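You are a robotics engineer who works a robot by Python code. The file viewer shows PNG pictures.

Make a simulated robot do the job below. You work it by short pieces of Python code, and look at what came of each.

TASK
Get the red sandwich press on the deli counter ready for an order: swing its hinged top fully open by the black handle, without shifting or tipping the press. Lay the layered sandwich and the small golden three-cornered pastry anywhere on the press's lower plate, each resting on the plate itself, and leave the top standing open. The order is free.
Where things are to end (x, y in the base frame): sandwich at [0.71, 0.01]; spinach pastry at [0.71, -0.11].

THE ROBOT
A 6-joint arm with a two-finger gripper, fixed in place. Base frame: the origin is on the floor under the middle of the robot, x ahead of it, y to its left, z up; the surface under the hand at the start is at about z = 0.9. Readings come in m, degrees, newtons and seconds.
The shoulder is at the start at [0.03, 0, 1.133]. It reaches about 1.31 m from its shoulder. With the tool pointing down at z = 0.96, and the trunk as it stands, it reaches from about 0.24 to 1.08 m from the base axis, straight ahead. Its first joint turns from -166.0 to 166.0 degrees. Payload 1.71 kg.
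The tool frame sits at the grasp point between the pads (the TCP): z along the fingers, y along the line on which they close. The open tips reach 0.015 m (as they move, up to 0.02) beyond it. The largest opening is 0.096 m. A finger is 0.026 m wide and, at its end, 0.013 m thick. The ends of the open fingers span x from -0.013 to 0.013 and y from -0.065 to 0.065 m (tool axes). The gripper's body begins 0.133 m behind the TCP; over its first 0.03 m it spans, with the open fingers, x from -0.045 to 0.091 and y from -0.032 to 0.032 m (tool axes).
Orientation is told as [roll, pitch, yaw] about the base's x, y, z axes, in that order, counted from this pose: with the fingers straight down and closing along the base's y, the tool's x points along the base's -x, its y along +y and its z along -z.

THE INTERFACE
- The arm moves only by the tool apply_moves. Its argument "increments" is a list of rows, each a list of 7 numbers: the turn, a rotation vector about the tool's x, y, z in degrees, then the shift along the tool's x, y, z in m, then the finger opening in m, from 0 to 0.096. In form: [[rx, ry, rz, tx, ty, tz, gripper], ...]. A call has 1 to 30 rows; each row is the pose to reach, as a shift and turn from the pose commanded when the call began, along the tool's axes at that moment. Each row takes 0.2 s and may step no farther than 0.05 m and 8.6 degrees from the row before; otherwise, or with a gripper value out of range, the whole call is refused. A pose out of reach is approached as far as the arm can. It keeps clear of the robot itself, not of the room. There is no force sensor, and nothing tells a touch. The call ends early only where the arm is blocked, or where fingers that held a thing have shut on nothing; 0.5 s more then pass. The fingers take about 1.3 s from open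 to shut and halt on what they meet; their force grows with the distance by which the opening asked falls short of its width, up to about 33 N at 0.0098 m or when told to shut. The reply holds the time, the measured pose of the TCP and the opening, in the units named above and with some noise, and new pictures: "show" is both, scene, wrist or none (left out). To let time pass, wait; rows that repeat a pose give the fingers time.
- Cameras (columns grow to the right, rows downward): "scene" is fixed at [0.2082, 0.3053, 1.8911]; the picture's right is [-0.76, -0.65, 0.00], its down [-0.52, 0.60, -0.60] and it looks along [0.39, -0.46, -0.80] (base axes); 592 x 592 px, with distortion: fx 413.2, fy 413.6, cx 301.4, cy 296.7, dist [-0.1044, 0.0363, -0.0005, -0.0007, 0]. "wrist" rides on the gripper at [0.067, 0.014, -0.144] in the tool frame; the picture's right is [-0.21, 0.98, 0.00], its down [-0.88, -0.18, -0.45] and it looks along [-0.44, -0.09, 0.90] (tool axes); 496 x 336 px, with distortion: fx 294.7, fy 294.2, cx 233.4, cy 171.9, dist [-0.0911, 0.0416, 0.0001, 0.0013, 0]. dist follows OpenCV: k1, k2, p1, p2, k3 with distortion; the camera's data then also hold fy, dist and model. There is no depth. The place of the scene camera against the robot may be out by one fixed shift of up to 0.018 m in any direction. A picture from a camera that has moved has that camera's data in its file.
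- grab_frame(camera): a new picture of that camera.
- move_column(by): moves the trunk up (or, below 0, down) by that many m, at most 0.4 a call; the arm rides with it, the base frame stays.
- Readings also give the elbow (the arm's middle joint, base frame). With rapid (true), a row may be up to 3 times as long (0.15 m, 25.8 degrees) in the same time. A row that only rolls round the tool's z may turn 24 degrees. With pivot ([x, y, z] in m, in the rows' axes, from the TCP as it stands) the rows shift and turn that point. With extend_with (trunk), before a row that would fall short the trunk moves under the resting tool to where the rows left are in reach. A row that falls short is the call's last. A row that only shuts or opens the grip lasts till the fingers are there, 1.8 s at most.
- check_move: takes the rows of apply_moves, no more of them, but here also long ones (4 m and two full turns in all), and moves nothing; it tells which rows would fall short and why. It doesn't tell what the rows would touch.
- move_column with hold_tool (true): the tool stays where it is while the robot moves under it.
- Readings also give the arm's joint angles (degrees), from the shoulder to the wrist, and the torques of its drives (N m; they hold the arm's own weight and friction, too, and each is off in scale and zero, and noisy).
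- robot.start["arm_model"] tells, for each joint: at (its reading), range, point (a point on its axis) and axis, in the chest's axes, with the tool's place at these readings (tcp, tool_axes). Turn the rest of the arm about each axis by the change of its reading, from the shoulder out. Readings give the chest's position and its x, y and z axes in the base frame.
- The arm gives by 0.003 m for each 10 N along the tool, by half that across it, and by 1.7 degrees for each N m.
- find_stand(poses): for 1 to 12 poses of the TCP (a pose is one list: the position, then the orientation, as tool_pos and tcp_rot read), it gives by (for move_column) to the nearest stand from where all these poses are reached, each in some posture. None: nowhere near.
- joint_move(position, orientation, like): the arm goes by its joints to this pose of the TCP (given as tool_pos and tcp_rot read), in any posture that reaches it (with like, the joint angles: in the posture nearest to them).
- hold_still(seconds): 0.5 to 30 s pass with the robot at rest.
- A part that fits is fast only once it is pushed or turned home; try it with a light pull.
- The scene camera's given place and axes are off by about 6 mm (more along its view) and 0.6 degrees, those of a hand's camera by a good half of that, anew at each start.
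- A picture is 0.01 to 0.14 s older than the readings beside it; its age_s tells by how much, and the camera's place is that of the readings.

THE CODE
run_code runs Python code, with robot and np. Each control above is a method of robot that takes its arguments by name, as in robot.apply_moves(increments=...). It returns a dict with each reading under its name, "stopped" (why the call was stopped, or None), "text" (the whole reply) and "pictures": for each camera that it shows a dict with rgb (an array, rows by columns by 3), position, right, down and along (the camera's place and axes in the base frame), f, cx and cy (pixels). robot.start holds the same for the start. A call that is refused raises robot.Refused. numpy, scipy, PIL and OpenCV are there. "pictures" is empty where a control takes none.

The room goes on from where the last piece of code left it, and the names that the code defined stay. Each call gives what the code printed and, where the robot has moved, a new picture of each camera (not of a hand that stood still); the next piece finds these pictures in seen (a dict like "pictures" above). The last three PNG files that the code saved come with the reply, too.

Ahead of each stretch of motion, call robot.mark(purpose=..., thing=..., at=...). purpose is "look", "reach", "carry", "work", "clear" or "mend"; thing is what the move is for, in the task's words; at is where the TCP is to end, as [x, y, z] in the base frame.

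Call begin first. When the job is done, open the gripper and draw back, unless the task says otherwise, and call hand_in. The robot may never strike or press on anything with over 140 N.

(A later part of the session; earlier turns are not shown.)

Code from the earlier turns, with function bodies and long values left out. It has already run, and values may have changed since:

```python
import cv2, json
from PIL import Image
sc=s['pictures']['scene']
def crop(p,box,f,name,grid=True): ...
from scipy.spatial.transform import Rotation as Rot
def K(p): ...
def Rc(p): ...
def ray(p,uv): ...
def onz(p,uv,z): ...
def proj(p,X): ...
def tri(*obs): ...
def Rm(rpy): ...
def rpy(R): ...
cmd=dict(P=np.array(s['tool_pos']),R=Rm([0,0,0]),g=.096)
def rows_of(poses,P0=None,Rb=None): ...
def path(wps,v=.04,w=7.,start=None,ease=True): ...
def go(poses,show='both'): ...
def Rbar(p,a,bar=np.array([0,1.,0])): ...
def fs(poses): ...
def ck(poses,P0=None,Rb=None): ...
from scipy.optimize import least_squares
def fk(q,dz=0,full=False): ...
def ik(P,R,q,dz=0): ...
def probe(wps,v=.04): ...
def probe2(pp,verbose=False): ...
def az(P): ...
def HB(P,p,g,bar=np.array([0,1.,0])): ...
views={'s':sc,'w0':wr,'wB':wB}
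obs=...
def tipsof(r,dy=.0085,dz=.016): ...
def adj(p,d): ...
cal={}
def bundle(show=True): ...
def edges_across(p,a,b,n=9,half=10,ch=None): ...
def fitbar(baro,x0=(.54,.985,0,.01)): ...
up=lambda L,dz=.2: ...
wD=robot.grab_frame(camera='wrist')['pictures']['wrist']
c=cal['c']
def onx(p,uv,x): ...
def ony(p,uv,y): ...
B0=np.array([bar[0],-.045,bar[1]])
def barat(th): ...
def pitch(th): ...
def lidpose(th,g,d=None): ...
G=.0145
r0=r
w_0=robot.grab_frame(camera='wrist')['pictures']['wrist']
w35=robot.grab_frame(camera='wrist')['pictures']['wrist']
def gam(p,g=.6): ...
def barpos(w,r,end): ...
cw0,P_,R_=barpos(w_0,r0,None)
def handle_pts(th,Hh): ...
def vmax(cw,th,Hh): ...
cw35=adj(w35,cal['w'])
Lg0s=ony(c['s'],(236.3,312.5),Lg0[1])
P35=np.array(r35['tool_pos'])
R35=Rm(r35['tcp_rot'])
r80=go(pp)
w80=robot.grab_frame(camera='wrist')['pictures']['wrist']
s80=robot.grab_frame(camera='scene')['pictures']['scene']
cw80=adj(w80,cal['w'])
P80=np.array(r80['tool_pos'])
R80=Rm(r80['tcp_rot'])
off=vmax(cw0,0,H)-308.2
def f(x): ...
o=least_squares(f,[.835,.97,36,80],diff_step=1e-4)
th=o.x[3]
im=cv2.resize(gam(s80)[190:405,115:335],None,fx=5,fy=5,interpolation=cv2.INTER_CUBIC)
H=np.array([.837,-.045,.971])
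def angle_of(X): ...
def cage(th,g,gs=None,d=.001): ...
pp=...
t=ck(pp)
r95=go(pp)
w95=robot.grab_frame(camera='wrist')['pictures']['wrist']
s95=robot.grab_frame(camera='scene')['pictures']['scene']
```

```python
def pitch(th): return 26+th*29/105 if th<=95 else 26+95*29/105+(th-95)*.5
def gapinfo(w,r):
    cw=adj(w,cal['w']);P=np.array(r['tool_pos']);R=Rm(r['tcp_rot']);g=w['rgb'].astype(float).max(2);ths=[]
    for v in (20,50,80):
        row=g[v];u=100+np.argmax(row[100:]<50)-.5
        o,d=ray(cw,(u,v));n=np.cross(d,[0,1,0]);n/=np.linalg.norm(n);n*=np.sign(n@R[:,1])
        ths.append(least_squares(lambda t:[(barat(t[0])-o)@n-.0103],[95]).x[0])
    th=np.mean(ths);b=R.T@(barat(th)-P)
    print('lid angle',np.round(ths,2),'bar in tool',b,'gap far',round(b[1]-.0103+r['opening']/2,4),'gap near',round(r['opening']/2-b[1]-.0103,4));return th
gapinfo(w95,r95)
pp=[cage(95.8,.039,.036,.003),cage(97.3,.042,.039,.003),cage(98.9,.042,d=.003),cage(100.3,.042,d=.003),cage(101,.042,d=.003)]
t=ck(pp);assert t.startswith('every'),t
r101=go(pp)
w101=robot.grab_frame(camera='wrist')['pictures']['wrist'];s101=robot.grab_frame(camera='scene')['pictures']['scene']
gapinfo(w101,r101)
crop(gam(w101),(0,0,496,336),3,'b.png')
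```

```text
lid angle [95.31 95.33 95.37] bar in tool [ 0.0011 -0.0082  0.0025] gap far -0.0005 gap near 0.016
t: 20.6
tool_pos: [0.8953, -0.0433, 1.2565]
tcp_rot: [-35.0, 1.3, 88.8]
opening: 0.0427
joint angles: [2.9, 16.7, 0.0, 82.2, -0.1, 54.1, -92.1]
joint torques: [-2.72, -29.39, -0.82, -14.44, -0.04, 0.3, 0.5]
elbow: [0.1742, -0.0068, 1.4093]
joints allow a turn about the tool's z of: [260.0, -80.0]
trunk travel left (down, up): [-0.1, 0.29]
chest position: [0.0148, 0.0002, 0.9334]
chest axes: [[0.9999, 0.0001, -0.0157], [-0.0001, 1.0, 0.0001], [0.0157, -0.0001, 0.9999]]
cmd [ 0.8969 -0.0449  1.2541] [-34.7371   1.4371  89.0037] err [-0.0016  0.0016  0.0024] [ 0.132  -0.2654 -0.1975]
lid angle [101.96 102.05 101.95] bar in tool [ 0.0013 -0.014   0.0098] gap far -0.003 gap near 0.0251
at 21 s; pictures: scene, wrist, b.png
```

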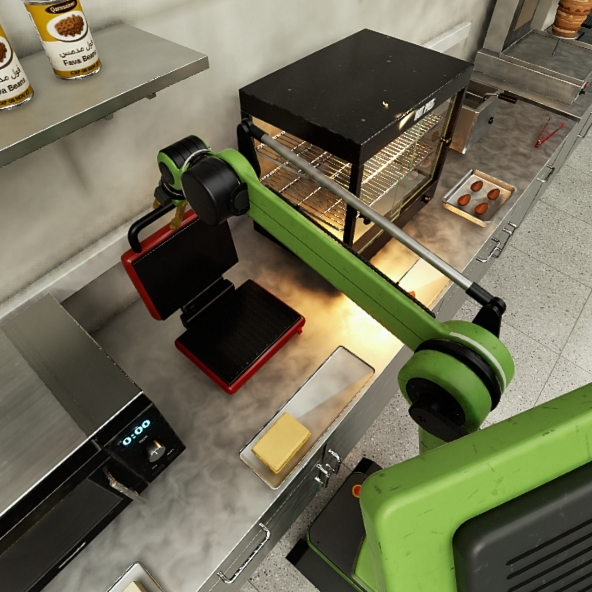

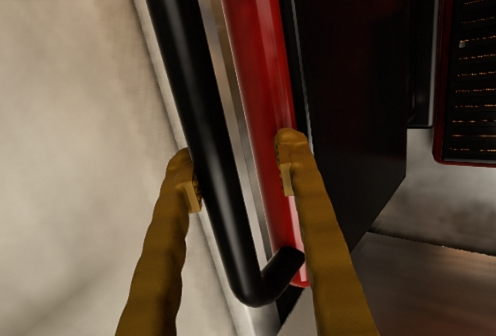

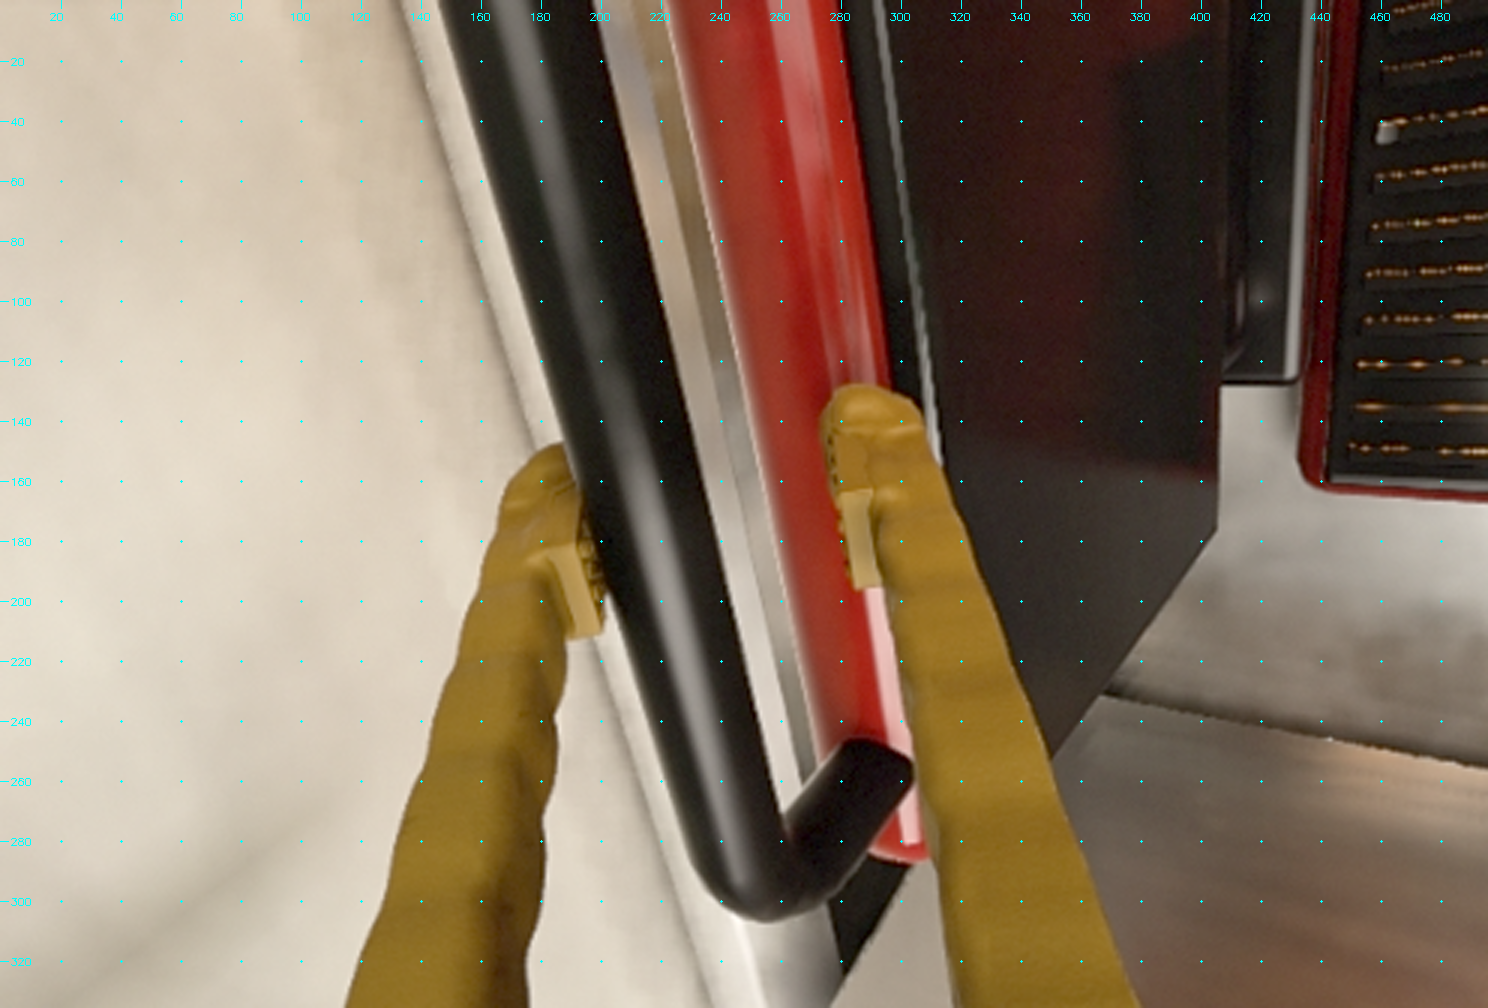

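```python
def baredges(w):
    g=w['rgb'].astype(float)[...,0];out=[]
    for v in (20,60,100,225,250):
        row=g[v];st=int(130+v*.33)
        u=st+np.argmax(row[st:]<45);a=row[u-3];lo=row[u+2];thr=(a+lo)/2
        k=u-3+np.argmax(row[u-3:]<thr);ul=k-1+(row[k-1]-thr)/(row[k-1]-row[k])
        st=int(ul+50-v*.05-8);u=st+np.argmax(row[st:]>40);a=row[u+1];lo=row[u-3];thr=(a+lo)/2
        k=u-3+np.argmax(row[u-3:]>thr);ur=k-1+(row[k-1]-thr)/(row[k-1]-row[k])
        out.append((ul,v))
        if v<240: out.append((ur,v))
    return out
W=dict(a=(w_0,r0),b=(w80,r80),c=(w95,r95),d=(w101,r101))
SE=dict(a=edges_across(sc,(266,375),(303,339),half=8))
for k,(w,r) in W.items():
    cw=adj(w,cal['w']);e=baredges(w);P=np.array(r['tool_pos']);R=Rm(r['tcp_rot'])
    def f(x):
        A=np.array([x[0],-.045,x[1]]);u=np.array([0,1,0])+x[2]*R[:,1];o_=[]
        for uv in e:
            o,d=ray(cw,uv);n=np.cross(d,u);n/=np.linalg.norm(n);o_.append((abs((A-o)@n)-.0103)*2000)
        return o_
    b0=P-R[:,1]*max(r['opening']-.02,0)/2
    o=least_squares(f,[b0[0],b0[2],0],x_scale=.003);X=np.array([o.x[0],-.045,o.x[1]]);print(k,X,R.T@(X-P),np.linalg.norm(X-H),np.round(o.fun,1))
cw95=adj(w95,cal['w']);cw101=adj(w101,cal['w'])
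print(tri((c['s'],(166.5,322.5)),(cw80,(358,171))),tri((c['s'],(164,320.5)),(cw95,(396.5,175.5))))
for uv in [(156.3,284.5),(138.3,268)]: X=ony(c['s'],uv,.085);print(X,np.linalg.norm((X-H)[[0,2]]))
crop(gam(s101),(110,175,220,285),9,'c.png')
```

```text
a [ 0.5159 -0.045   0.9971] [ 0.0029  0.0013 -0.0313] 0.32212039603858367 [ 1.5  0.1 -0.9  0.1 -0.6  0.1 -1.  -0.4  0.8]
b [ 0.7874 -0.045   1.2672] [ 0.0006  0.001  -0.005 ] 0.3003103433956928 [ 0.  -0.1 -0.   0.1  0.1  0.2  0.2 -0.2 -0.3]
c [ 0.8679 -0.045   1.2727] [ 0.0016 -0.0053 -0.0115] 0.30330964443390396 [ 0.1  0.  -0.1 -0.  -0.   0.   0.  -0.  -0. ]
d [ 0.8995 -0.045   1.2681] [ 0.0019 -0.0102 -0.007 ] 0.3036447469056971 [ 0.   0.2  0.2  0.   0.   0.   0.  -0.3 -0.3]
(array([0.8294, 0.0857, 1.0072]), [0.0001, 0.0001]) (array([0.8408, 0.0859, 1.0055]), [0.0003, 0.0003])
[0.7899 0.085  1.1953] 0.22919397867597824
[0.8531 0.085  1.202 ] 0.23158025050867004
at 21 s; pictures: c.png
```

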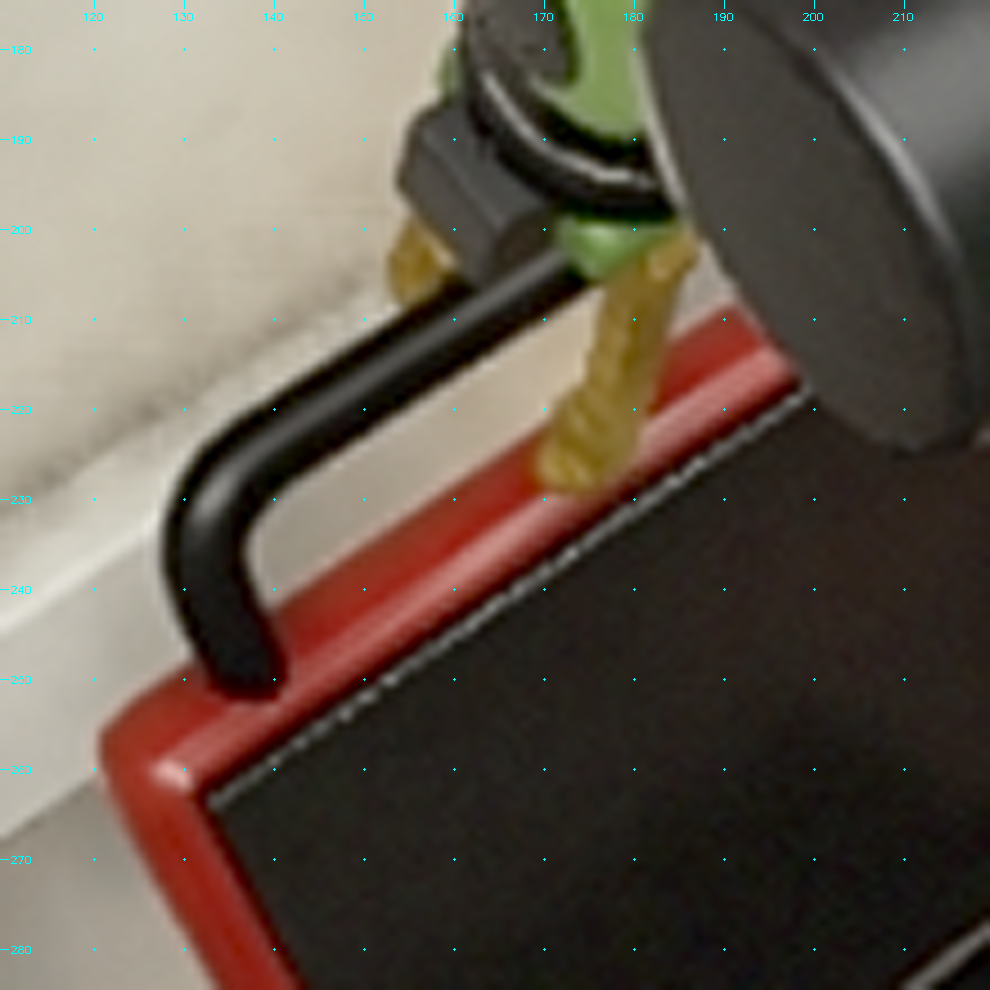

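```python
H=np.array([.841,-.045,.972])
def pitch(th): return 55.3+(th-99)*.5
gapinfo(w95,r95);gapinfo(w101,r101)
print(cage(99,.042,d=-.001)[0])
pp=[cage(t,.042,d=0) for t in (100,101.5,103.3,104.8,105.7)]
t=ck(pp);assert t.startswith('every'),t
r106=go(pp)
w106=robot.grab_frame(camera='wrist')['pictures']['wrist'];s106=robot.grab_frame(camera='scene')['pictures']['scene']
gapinfo(w106,r106)
crop(gam(w106),(0,0,496,336),3,'b.png');crop(gam(s106),(105,170,335,405),5,'c.png')
```

```text
lid angle [93.18 93.2  93.22] bar in tool [ 0.0014 -0.006  -0.0072] gap far 0.0017 gap near 0.0138
lid angle [99.36 99.44 99.36] bar in tool [ 0.0017 -0.0111 -0.0023] gap far -0.0 gap near 0.0221
[ 0.8928 -0.045   1.2583]
t: 21.9
tool_pos: [0.9251, -0.0436, 1.2503]
tcp_rot: [-31.1, 1.5, 89.2]
opening: 0.042
joint angles: [2.8, 22.3, 0.0, 79.5, -0.3, 57.9, -92.4]
joint torques: [-0.94, -32.33, -1.08, -15.64, -0.11, -0.72, 0.44]
elbow: [0.2188, -0.0125, 1.3973]
joints allow a turn about the tool's z of: [260.0, -80.0]
trunk travel left (down, up): [-0.1, 0.29]
chest position: [0.015, 0.0003, 0.9333]
chest axes: [[0.9999, 0.0001, -0.0159], [-0.0001, 1.0, -0.0001], [0.0159, 0.0001, 0.9999]]
cmd [ 0.9257 -0.045   1.2506] [-31.326    1.3248  89.1938] err [-0.0006  0.0014 -0.0003] [-0.172   0.2283  0.0006]
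lid angle [100.94 100.96 100.86] bar in tool [ 0.0019  0.0057 -0.0182] gap far 0.0164 gap near 0.005
at 22 s; pictures: scene, wrist, b.png, c.png
```

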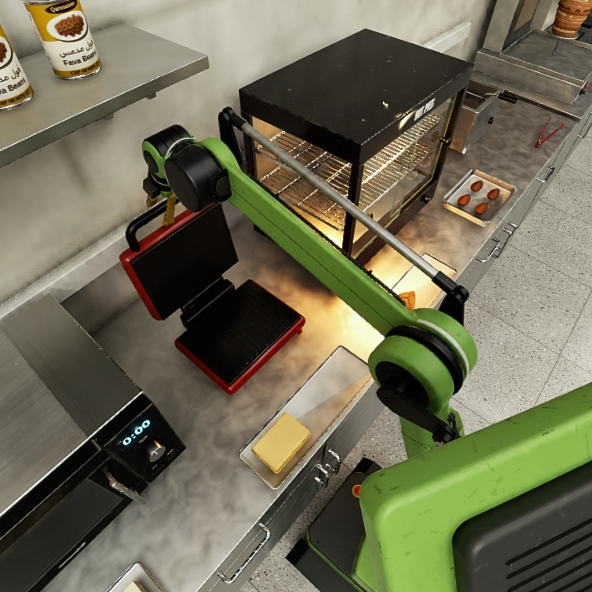

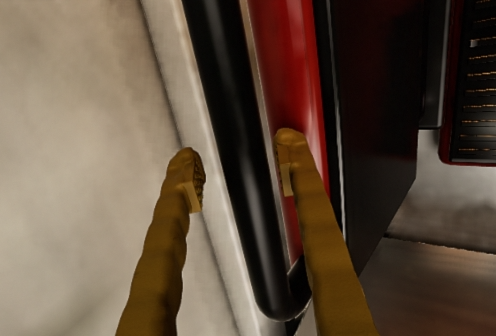

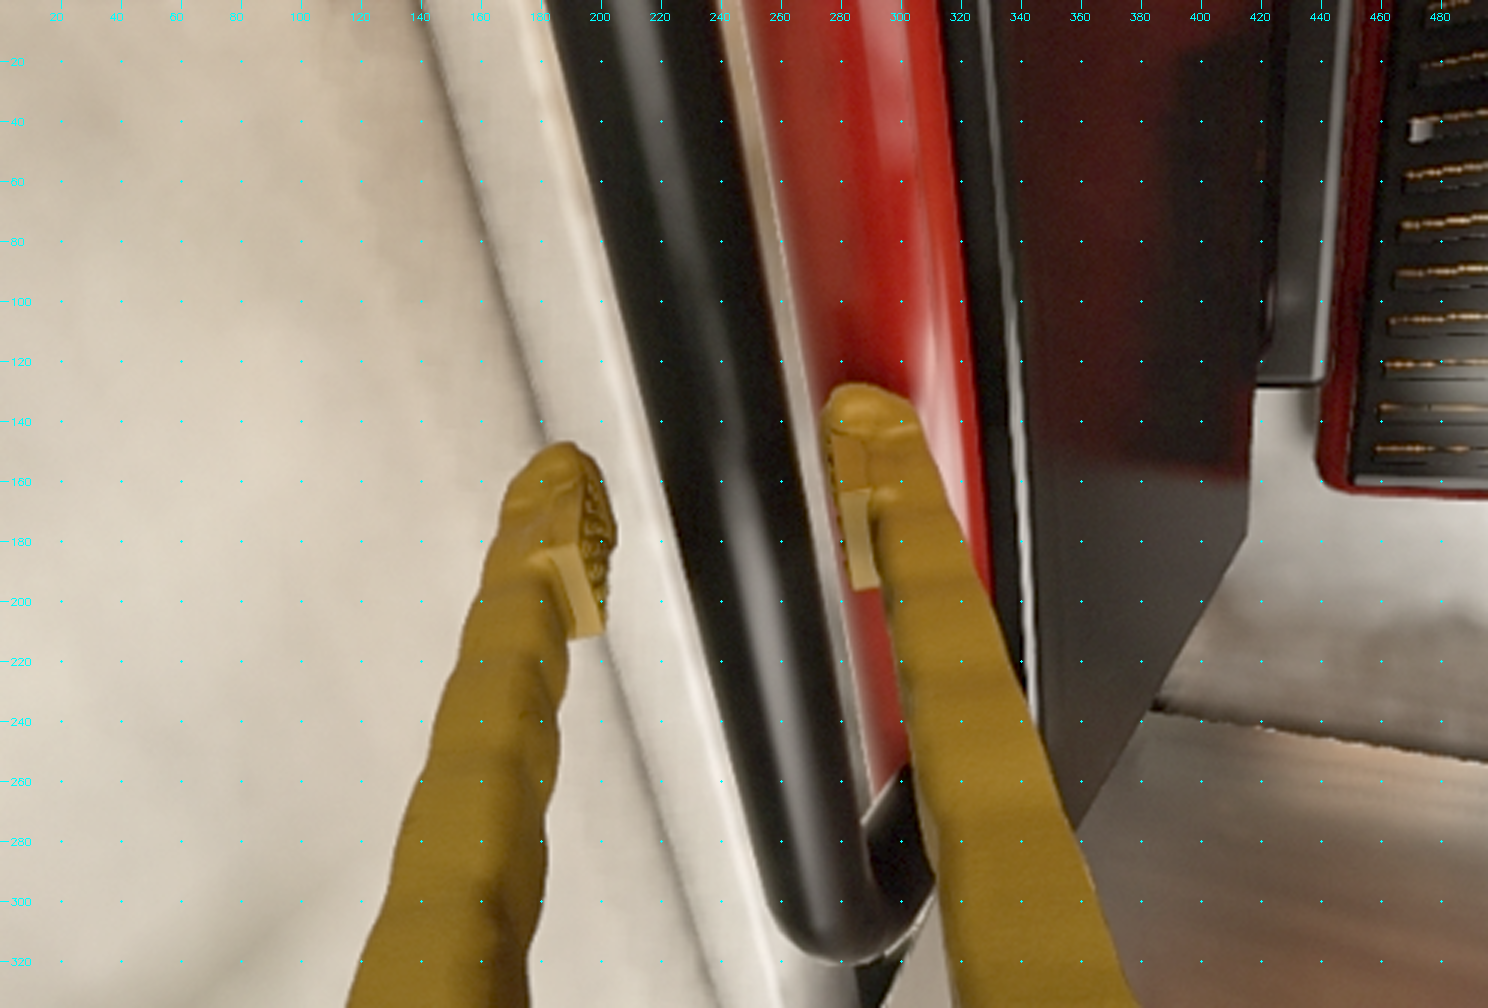

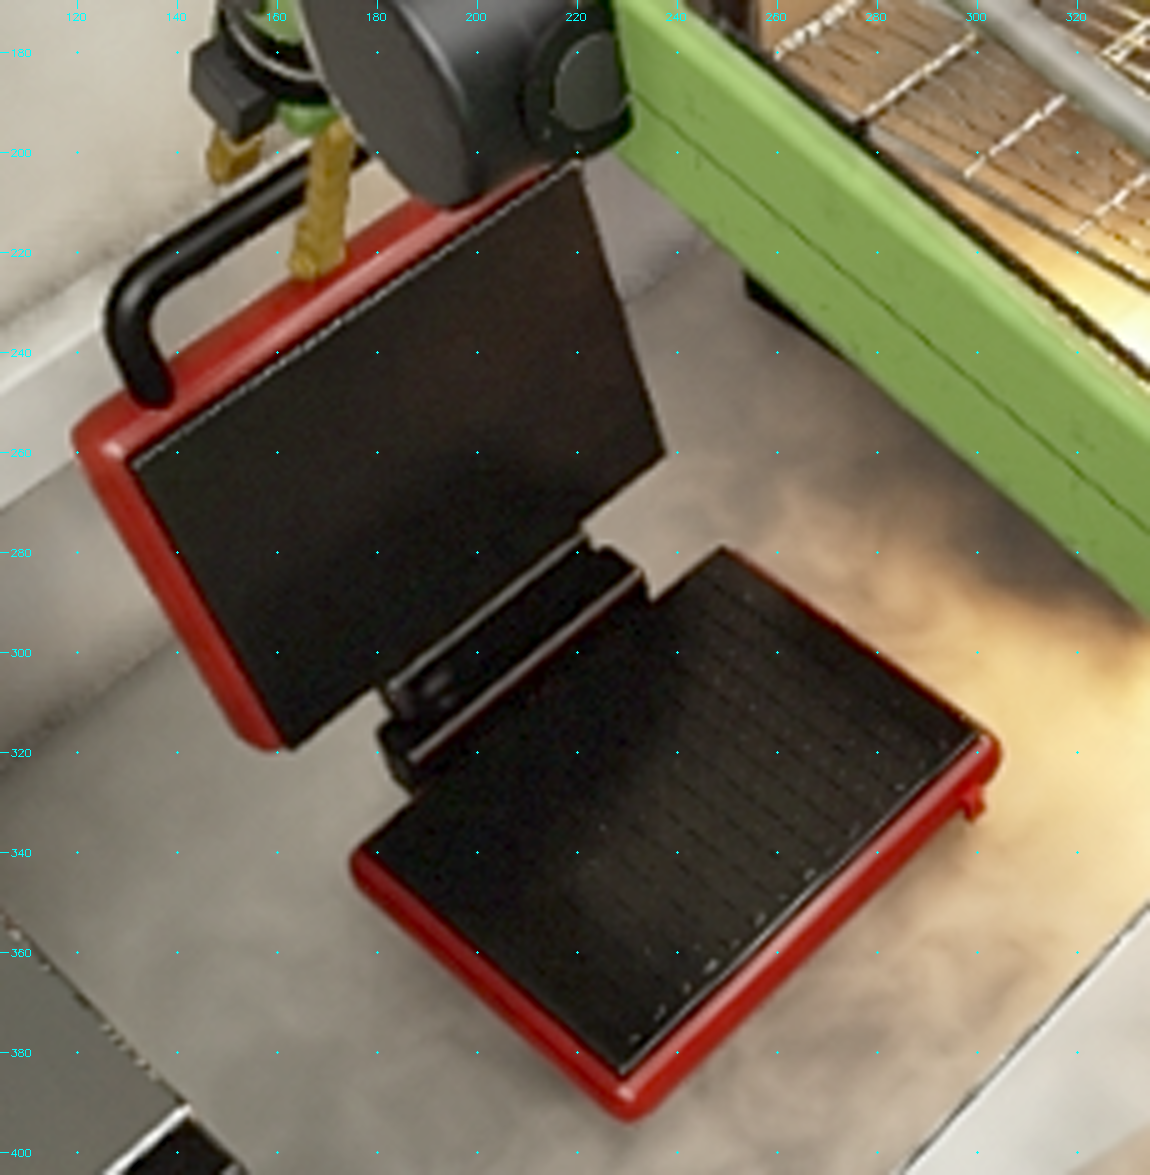

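```python
Bb=barat(100.9)
def off_bar(p,y,d,g):
    P,R,_=HB(Bb,p,g);return (P-R[:,1]*y-R[:,2]*d,R,g)
pp=[off_bar(57.5,.003,-.010,.042),off_bar(54.5,.001,.010,.042),off_bar(51.5,0,.034,.048),off_bar(50,0,.052,.056)]
for q in pp: print(q[0],'wrist',q[0]-q[1][:,2]*.255)
S1=(np.array([.422,.0996,1.01]),Rm([0,0,90]),.096)
p2=path([HB([.78,-.025,1.295],54,.08),HB([.52,.07,1.15],80,.096),S1],start=pp[-1],v=.044)
t=ck(pp+p2+[(np.array([.422,.0996,.928]),Rm([0,0,90]),.096)]);print(len(p2),t);assert t.startswith('every')
robot.mark(purpose='clear',thing='black handle of the sandwich press',at=[float(x) for x in pp[-1][0]])
r=go(pp,show='none')
robot.mark(purpose='reach',thing='layered sandwich',at=[.422,.0996,.93])
rS=go(p2)
wS=robot.grab_frame(camera='wrist')['pictures']['wrist'];sS=robot.grab_frame(camera='scene')['pictures']['scene']
crop(wS,(0,0,496,336),3,'a.png');crop(wD,(335,105,455,230),8,'b.png');crop(s106,(230,400,320,495),10,'c.png')
```

```text
[ 0.9186 -0.0453  1.2562] wrist [ 0.7818 -0.038   1.4713]
[ 0.9057 -0.0447  1.2718] wrist [ 0.7579 -0.0368  1.4794]
[ 0.8896 -0.0439  1.2897] wrist [ 0.7311 -0.0354  1.4892]
[ 0.8774 -0.0432  1.3029] wrist [ 0.7137 -0.0345  1.4982]
15 every row is in reach
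t: 23.2
tool_pos: [0.8775, -0.0423, 1.3019]
tcp_rot: [-39.9, 1.7, 88.6]
opening: 0.0566
joint angles: [2.8, 12.7, 0.0, 79.1, -0.5, 49.1, -91.8]
joint torques: [-1.05, -27.0, -0.77, -16.39, -0.15, -0.78, 0.44]
elbow: [0.142, -0.0047, 1.4208]
joints allow a turn about the tool's z of: [260.0, -80.0]
trunk travel left (down, up): [-0.1, 0.29]
chest position: [0.0152, 0.0003, 0.9333]
chest axes: [[0.9999, 0.0001, -0.016], [-0.0001, 1.0, -0.0001], [0.016, 0.0001, 0.9999]]
cmd [ 0.8774 -0.0432  1.3029] [-39.9778   1.4998  88.7428] err [ 0.0001  0.0009 -0.001 ] [-0.1983  0.0824 -0.145 ]
t: 26.6
tool_pos: [0.4223, 0.0997, 1.0103]
tcp_rot: [-0.2, 0.1, 90.0]
opening: 0.0937
joint angles: [-15.1, -18.0, 0.0, 107.6, -0.3, 89.1, -74.8]
joint torques: [-0.7, -6.15, -0.94, -14.71, -0.05, -0.04, 0.47]
elbow: [-0.1167, -0.0417, 1.4073]
joints allow a turn about the tool's z of: [240.0, -90.0]
trunk travel left (down, up): [-0.1, 0.29]
chest position: [0.0145, 0.0002, 0.9334]
chest axes: [[0.9999, -0.0001, -0.0153], [0.0001, 1.0, 0.0], [0.0153, 0.0, 0.9999]]
cmd [0.422  0.0996 1.01  ] [ 0.  0. 90.] err [0.0003 0.0001 0.0003] [-0.1    -0.2     0.0002]
at 27 s; pictures: scene, wrist, a.png, b.png, c.png
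```

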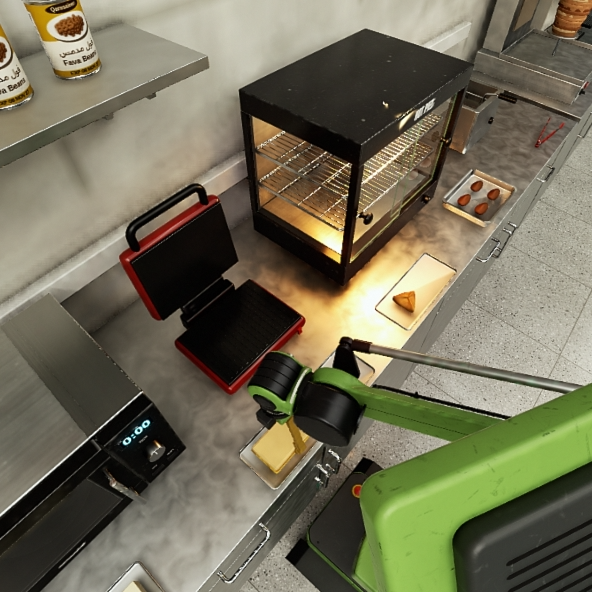

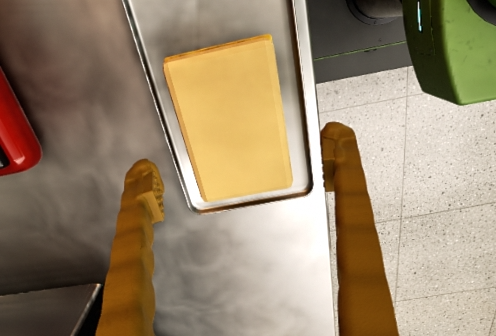

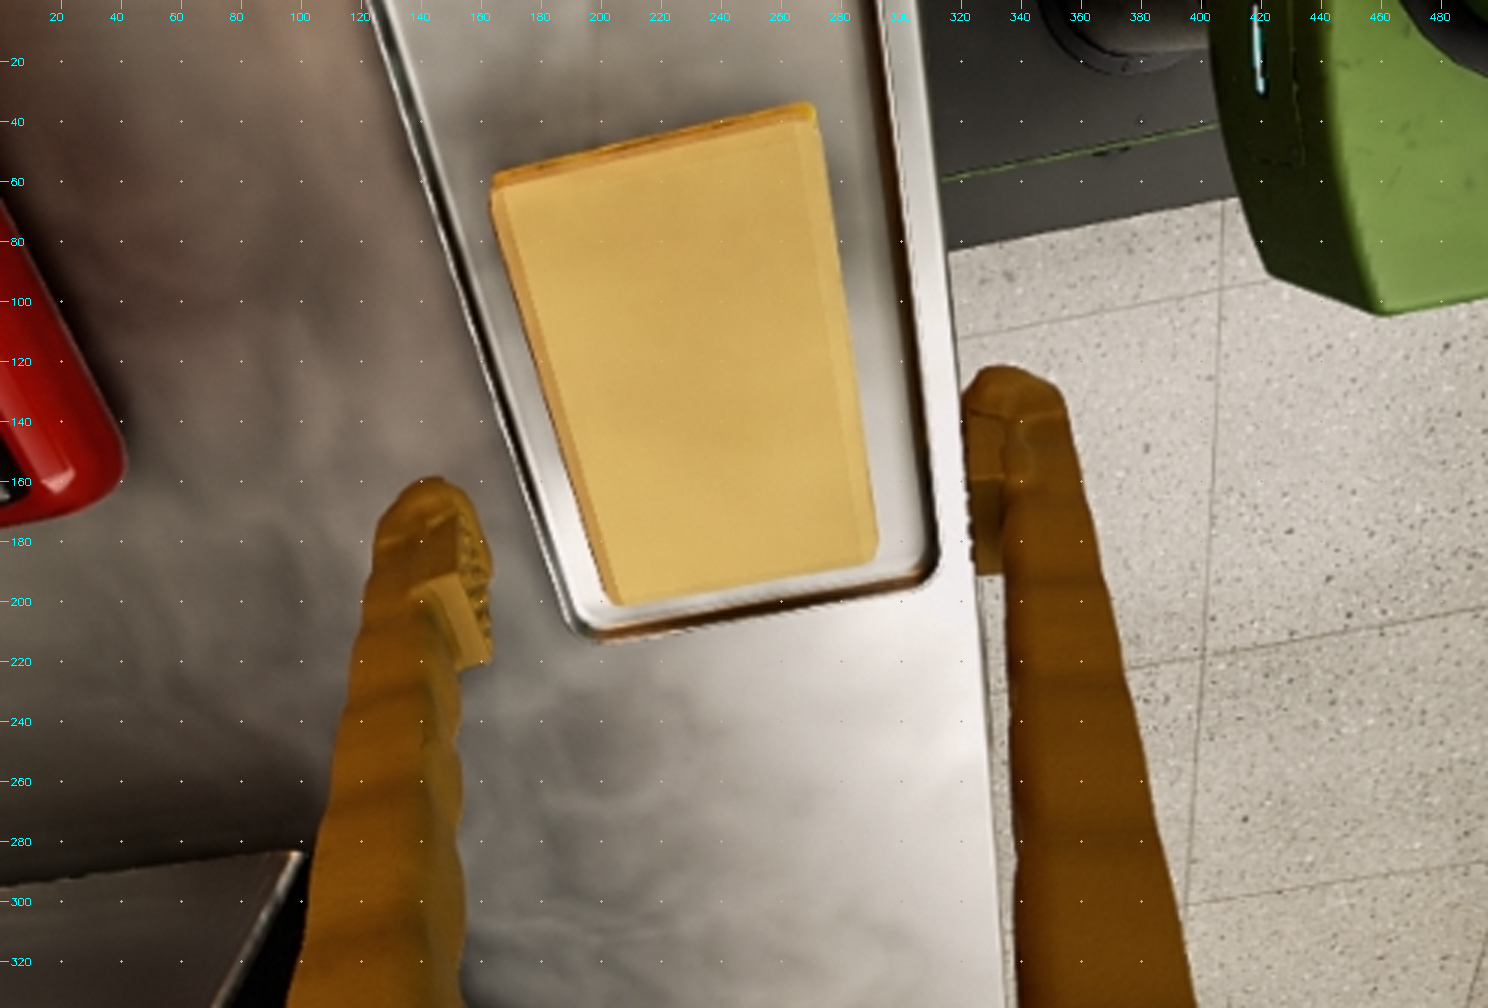

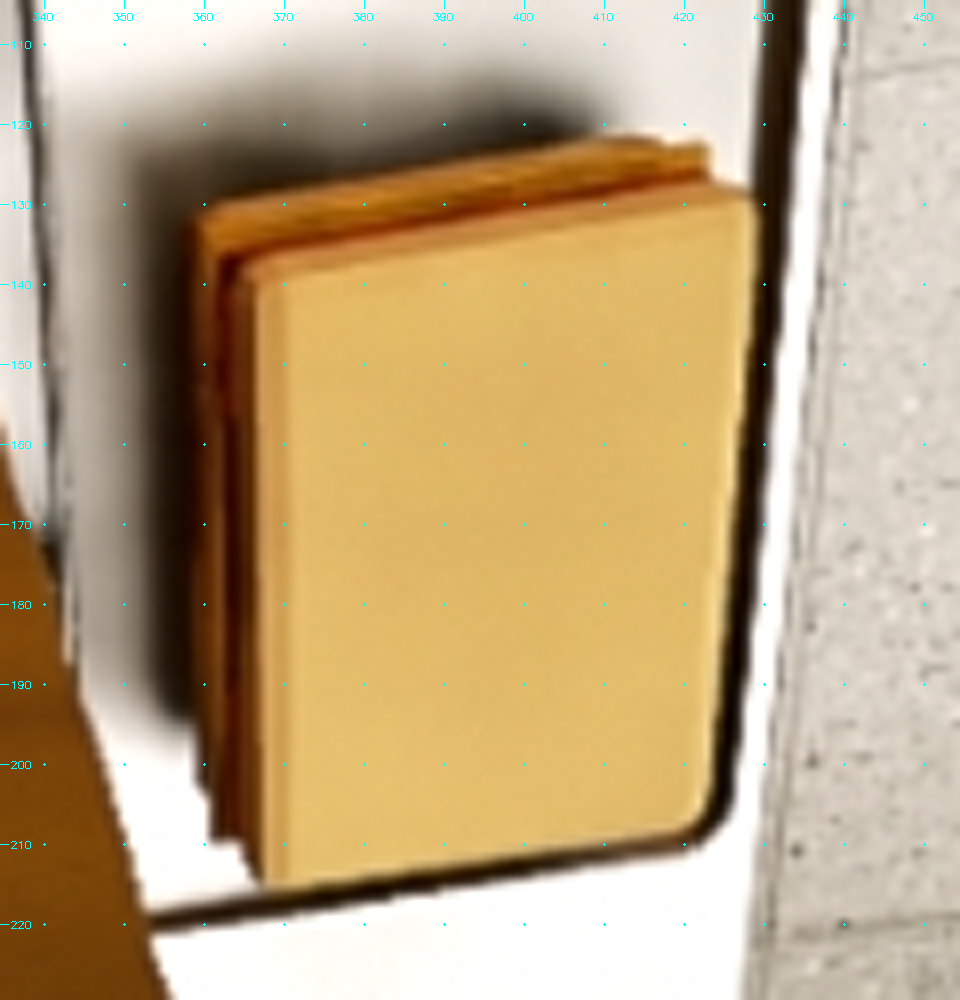

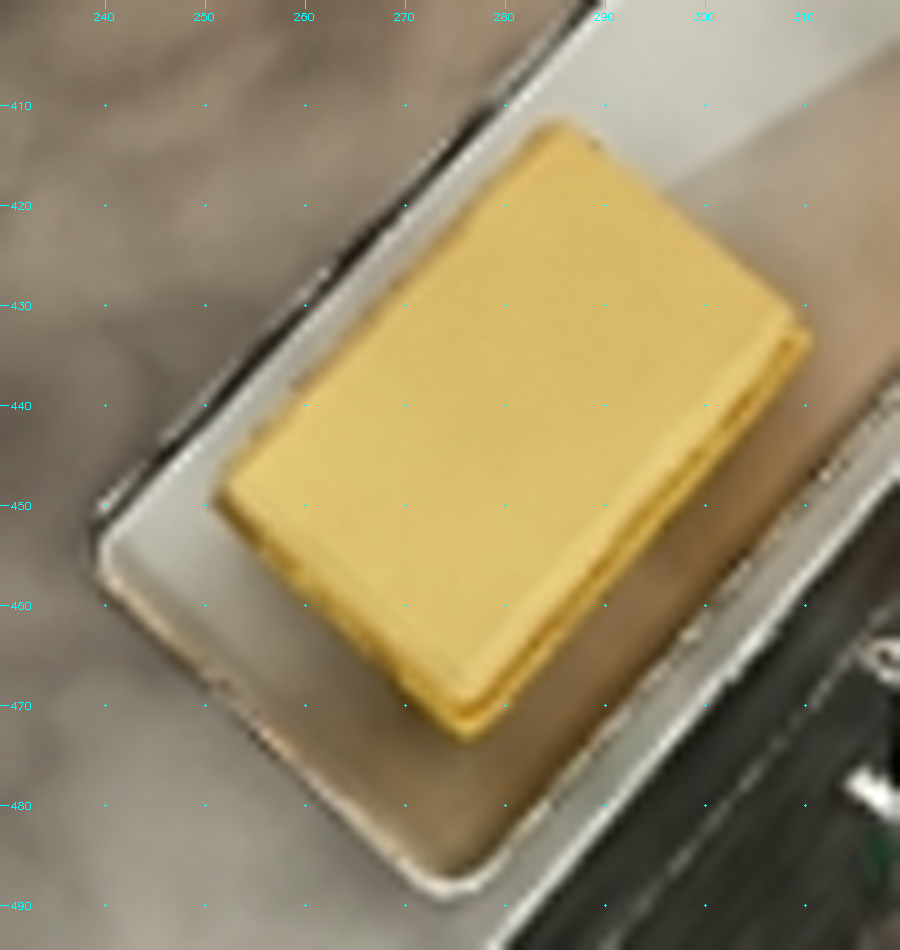

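```python
views['wS']=wS
obs['sa']['wS']=(165.5,63.5);obs['sb']['wS']=(270.5,40.5);obs['sc']['wS']=(291,185.5);obs['sd']['wS']=(205,200.7)
obs['t1c']['wS']=(310,192);obs['t1d']['wS']=(193.5,211.5)
obs['baseL']={'s':(229.7,388),'wE':(280.5,268),'wS':(20,160)}
obs['topL']['wE']=(210.5,299)
bundle();c=cal['c']
def line2(vA,a,b,vB,uvs):
    o,d1=ray(c[vA],a);_,d2=ray(c[vA],b);nn=np.cross(d1,d2);out=[]
    for uv in uvs:
        o2,d=ray(c[vB],uv);out.append(o2+d*((o-o2)@nn)/(d@nn))
    return np.array(out)
print('far rim outer',line2('wS',(122,0),(187,200),'wE',[(432.5,0),(429,130),(424.5,260)]))
print('far rim outer',line2('wS',(122,0),(187,200),'wD',[(330,10),(338,100)]))
print('near rim outer',line2('wS',(296,0),(313,180),'wD',[(434.5,100),(427,195)]))
print('counter edge',line2('wS',(306,0),(329,270),'wD',[(441,100),(421.5,280)]))
for z in (.93,.937):
  for uv in [(163,68),(201,196),(272,42),(292.3,181)]: print(z,onz(c['wS'],uv,z))
print('bottom edge',onx(c['wD'],(358.5,160),.46),'layers',onx(c['wD'],(362,160),.462),onx(c['wD'],(364.5,160),.462),onx(c['wD'],(366.5,160),.462))
print(robot.grab_frame(camera='wrist').get('opening'))
```

```text
scene [ 0.0104  0.0058 -0.0036] [-0.2427  0.5187 -0.1853] wrist [ 0.0005 -0.0008  0.0004] [ 0.0709 -0.3512 -0.1499]
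logo [ 0.7079 -0.0485  1.0203] [0.2, 0.5, 0.3, 0.2, 0.2]
knob [ 0.588  -0.1589  0.9245] [0.3, 0.5, 0.7]
topR [ 0.6101 -0.1874  1.0075] [0.2, 0.2, 0.3]
topL [0.607  0.0878 1.0083] [0.8, 1.1, 0.2, 0.6, 0.3]
rootR [ 0.5933 -0.1534  0.9906] [0.2, 0.5, 0.9]
cabtop [ 0.6031 -0.3701  1.3945] [0.2, 0.1]
cabbot [ 0.5999 -0.3699  0.9119] [0.6, 0.5, 0.9]
cabknob [ 0.5785 -0.4142  1.1694] [0.2, 0.1]
t2a [ 0.4823 -0.3748  0.9018] [0.2, 0.1]
t2b [ 0.4806 -0.6625  0.9101] [0.2, 0.1]
t1a [ 0.48   -0.205   0.9077] [0.6, 0.3]
t1c [0.3642 0.1862 0.9083] [0.6, 0.7, 0.2, 0.6, 0.2]
t1d [0.4799 0.1843 0.9099] [0.7, 0.3, 0.2]
sp1 [ 0.6564 -0.4528  1.3971] [0.2, 0.1]
sa [0.459  0.0433 0.9365] [0.7, 0.5, 0.2, 0.5, 0.4]
sb [0.3833 0.0435 0.9348] [1.2, 1.2, 0.5, 0.8, 0.4]
sc [0.3846 0.1569 0.9404] [0.2, 0.5, 0.6, 0.6, 0.1]
sd [0.4589 0.1589 0.937 ] [0.4, 0.6, 0.1, 0.1]
mw [0.5826 0.2573 0.9173] [0.5, 1.0, 0.0, 0.5]
baseL [0.6032 0.0889 0.9379] [0.4, 0.2, 0.3]
[array([-0.3,  0.2]), array([-0.1, -0.3]), array([0.2, 0.5]), array([ 0.6, -0.2])]
far rim outer [[ 0.4842 -0.1061  0.9113]
 [ 0.4832 -0.0549  0.9132]
 [ 0.4829  0.0162  0.9128]]
far rim outer [[ 0.4862 -0.1103  0.9051]
 [ 0.4848 -0.0047  0.9071]]
near rim outer [[0.3553 0.0219 0.8945]
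 [0.3594 0.1641 0.9042]]
counter edge [[0.3481 0.0227 0.8966]
 [0.3507 0.3478 0.902 ]]
0.93 [0.4631 0.0461 0.93  ]
0.93 [0.4629 0.1574 0.93  ]
0.93 [0.3822 0.0451 0.93  ]
0.93 [0.3819 0.1587 0.93  ]
0.937 [0.4613 0.0457 0.937 ]
0.937 [0.4611 0.1535 0.937 ]
0.937 [0.3829 0.0447 0.937 ]
0.937 [0.3827 0.1547 0.937 ]
bottom edge [0.46   0.0873 0.9029] layers [0.462  0.0774 0.9235] [0.462  0.073  0.9331] [0.462  0.0697 0.9405]
None
at 27 s; pictures: none, as the robot has not moved
```

```python
RS=Rm([0,0,90]);SG=np.array([.4224,.1003,.9305])
robot.mark(purpose='reach',thing='layered sandwich',at=[float(x) for x in SG])
pp=[(np.array([SG[0],SG[1],z]),RS,.096) for z in (.998,.977,.956,.941,.933,SG[2])]+[(SG,RS,.0755)]
rG=go(pp)
wG=robot.grab_frame(camera='wrist')['pictures']['wrist']
crop(wG,(0,0,496,336),3,'a.png')
```

```text
t: 28.7
tool_pos: [0.4222, 0.1012, 0.9314]
tcp_rot: [0.2, -0.1, 90.0]
opening: 0.0754
joint angles: [-15.1, -12.9, 0.0, 119.9, -0.2, 89.3, -74.9]
joint torques: [-1.39, -9.13, -0.88, -13.04, -0.05, 0.06, 0.46]
elbow: [-0.0757, -0.029, 1.4194]
joints allow a turn about the tool's z of: [240.0, -90.0]
trunk travel left (down, up): [-0.1, 0.29]
chest position: [0.0147, 0.0003, 0.9333]
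chest axes: [[0.9999, -0.0001, -0.0155], [0.0001, 1.0, 0.0], [0.0155, 0.0, 0.9999]]
cmd [0.4224 0.1003 0.9305] [ 0.  0. 90.] err [-0.0002  0.0009  0.0009] [0.1    0.2    0.0002]
at 29 s; pictures: scene, wrist, a.png
```

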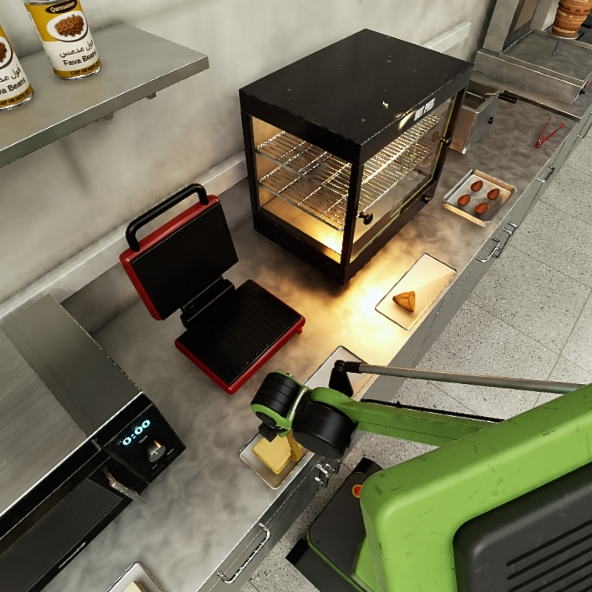

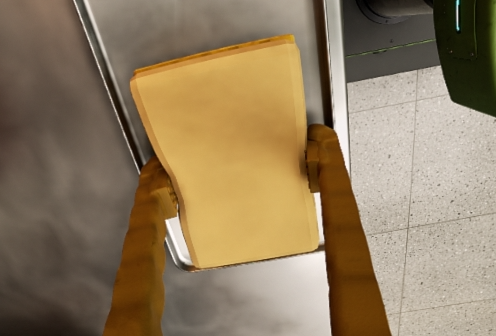

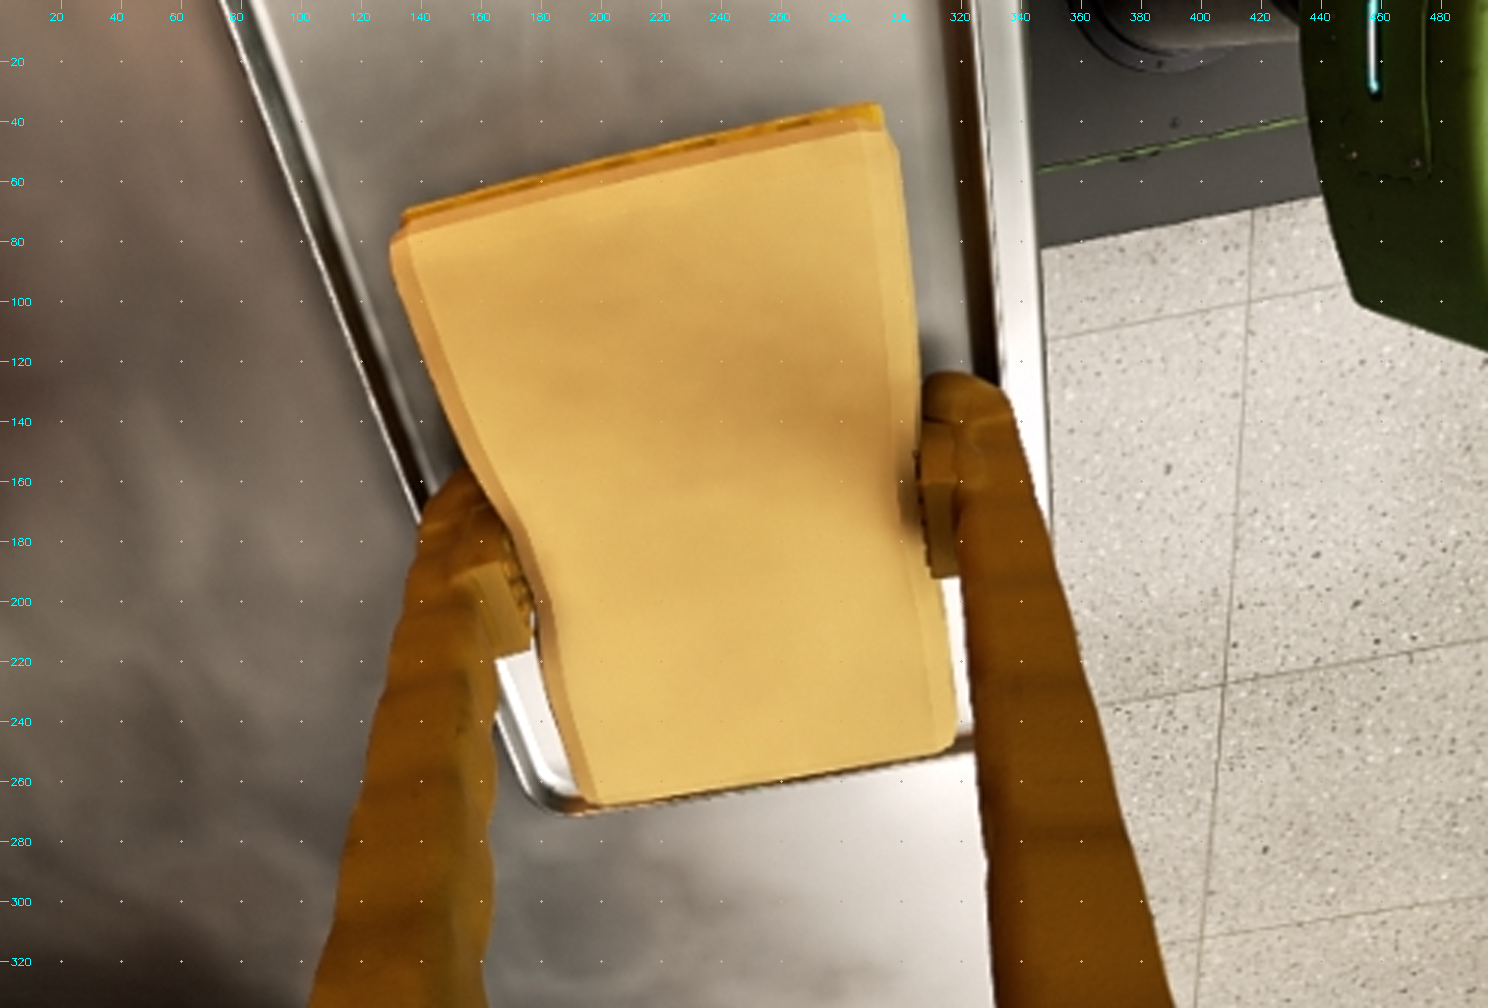

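```python
GS=.071
robot.mark(purpose='carry',thing='layered sandwich',at=[.71,.01,.985])
rL=go([(SG,RS,GS)]+[(SG+[0,0,dz],RS,GS) for dz in (.004,.012,.022)])
wL=robot.grab_frame(camera='wrist')['pictures']['wrist'];sL=robot.grab_frame(camera='scene')['pictures']['scene']
crop(wL,(0,0,496,336),3,'a.png');crop(sL,(230,400,320,495),10,'c.png');crop(gam(w35,.45),(360,130,450,225),10,'b.png')
```

```text
t: 30.6
tool_pos: [0.4229, 0.1014, 0.9518]
tcp_rot: [0.3, -0.1, 90.0]
opening: 0.0691
joint angles: [-15.1, -14.5, 0.0, 116.4, -0.2, 89.4, -74.9]
joint torques: [-1.65, -7.9, -0.77, -14.63, -0.1, -0.07, 0.52]
elbow: [-0.0877, -0.0334, 1.4174]
joints allow a turn about the tool's z of: [240.0, -90.0]
trunk travel left (down, up): [-0.1, 0.29]
chest position: [0.0148, 0.0003, 0.9333]
chest axes: [[0.9999, -0.0001, -0.0156], [0.0001, 1.0, -0.0001], [0.0156, 0.0, 0.9999]]
cmd [0.4224 0.1003 0.9525] [ 0.  0. 90.] err [ 0.0005  0.0011 -0.0007] [0.1    0.3    0.0003]
at 31 s; pictures: scene, wrist, a.png, c.png, b.png
```

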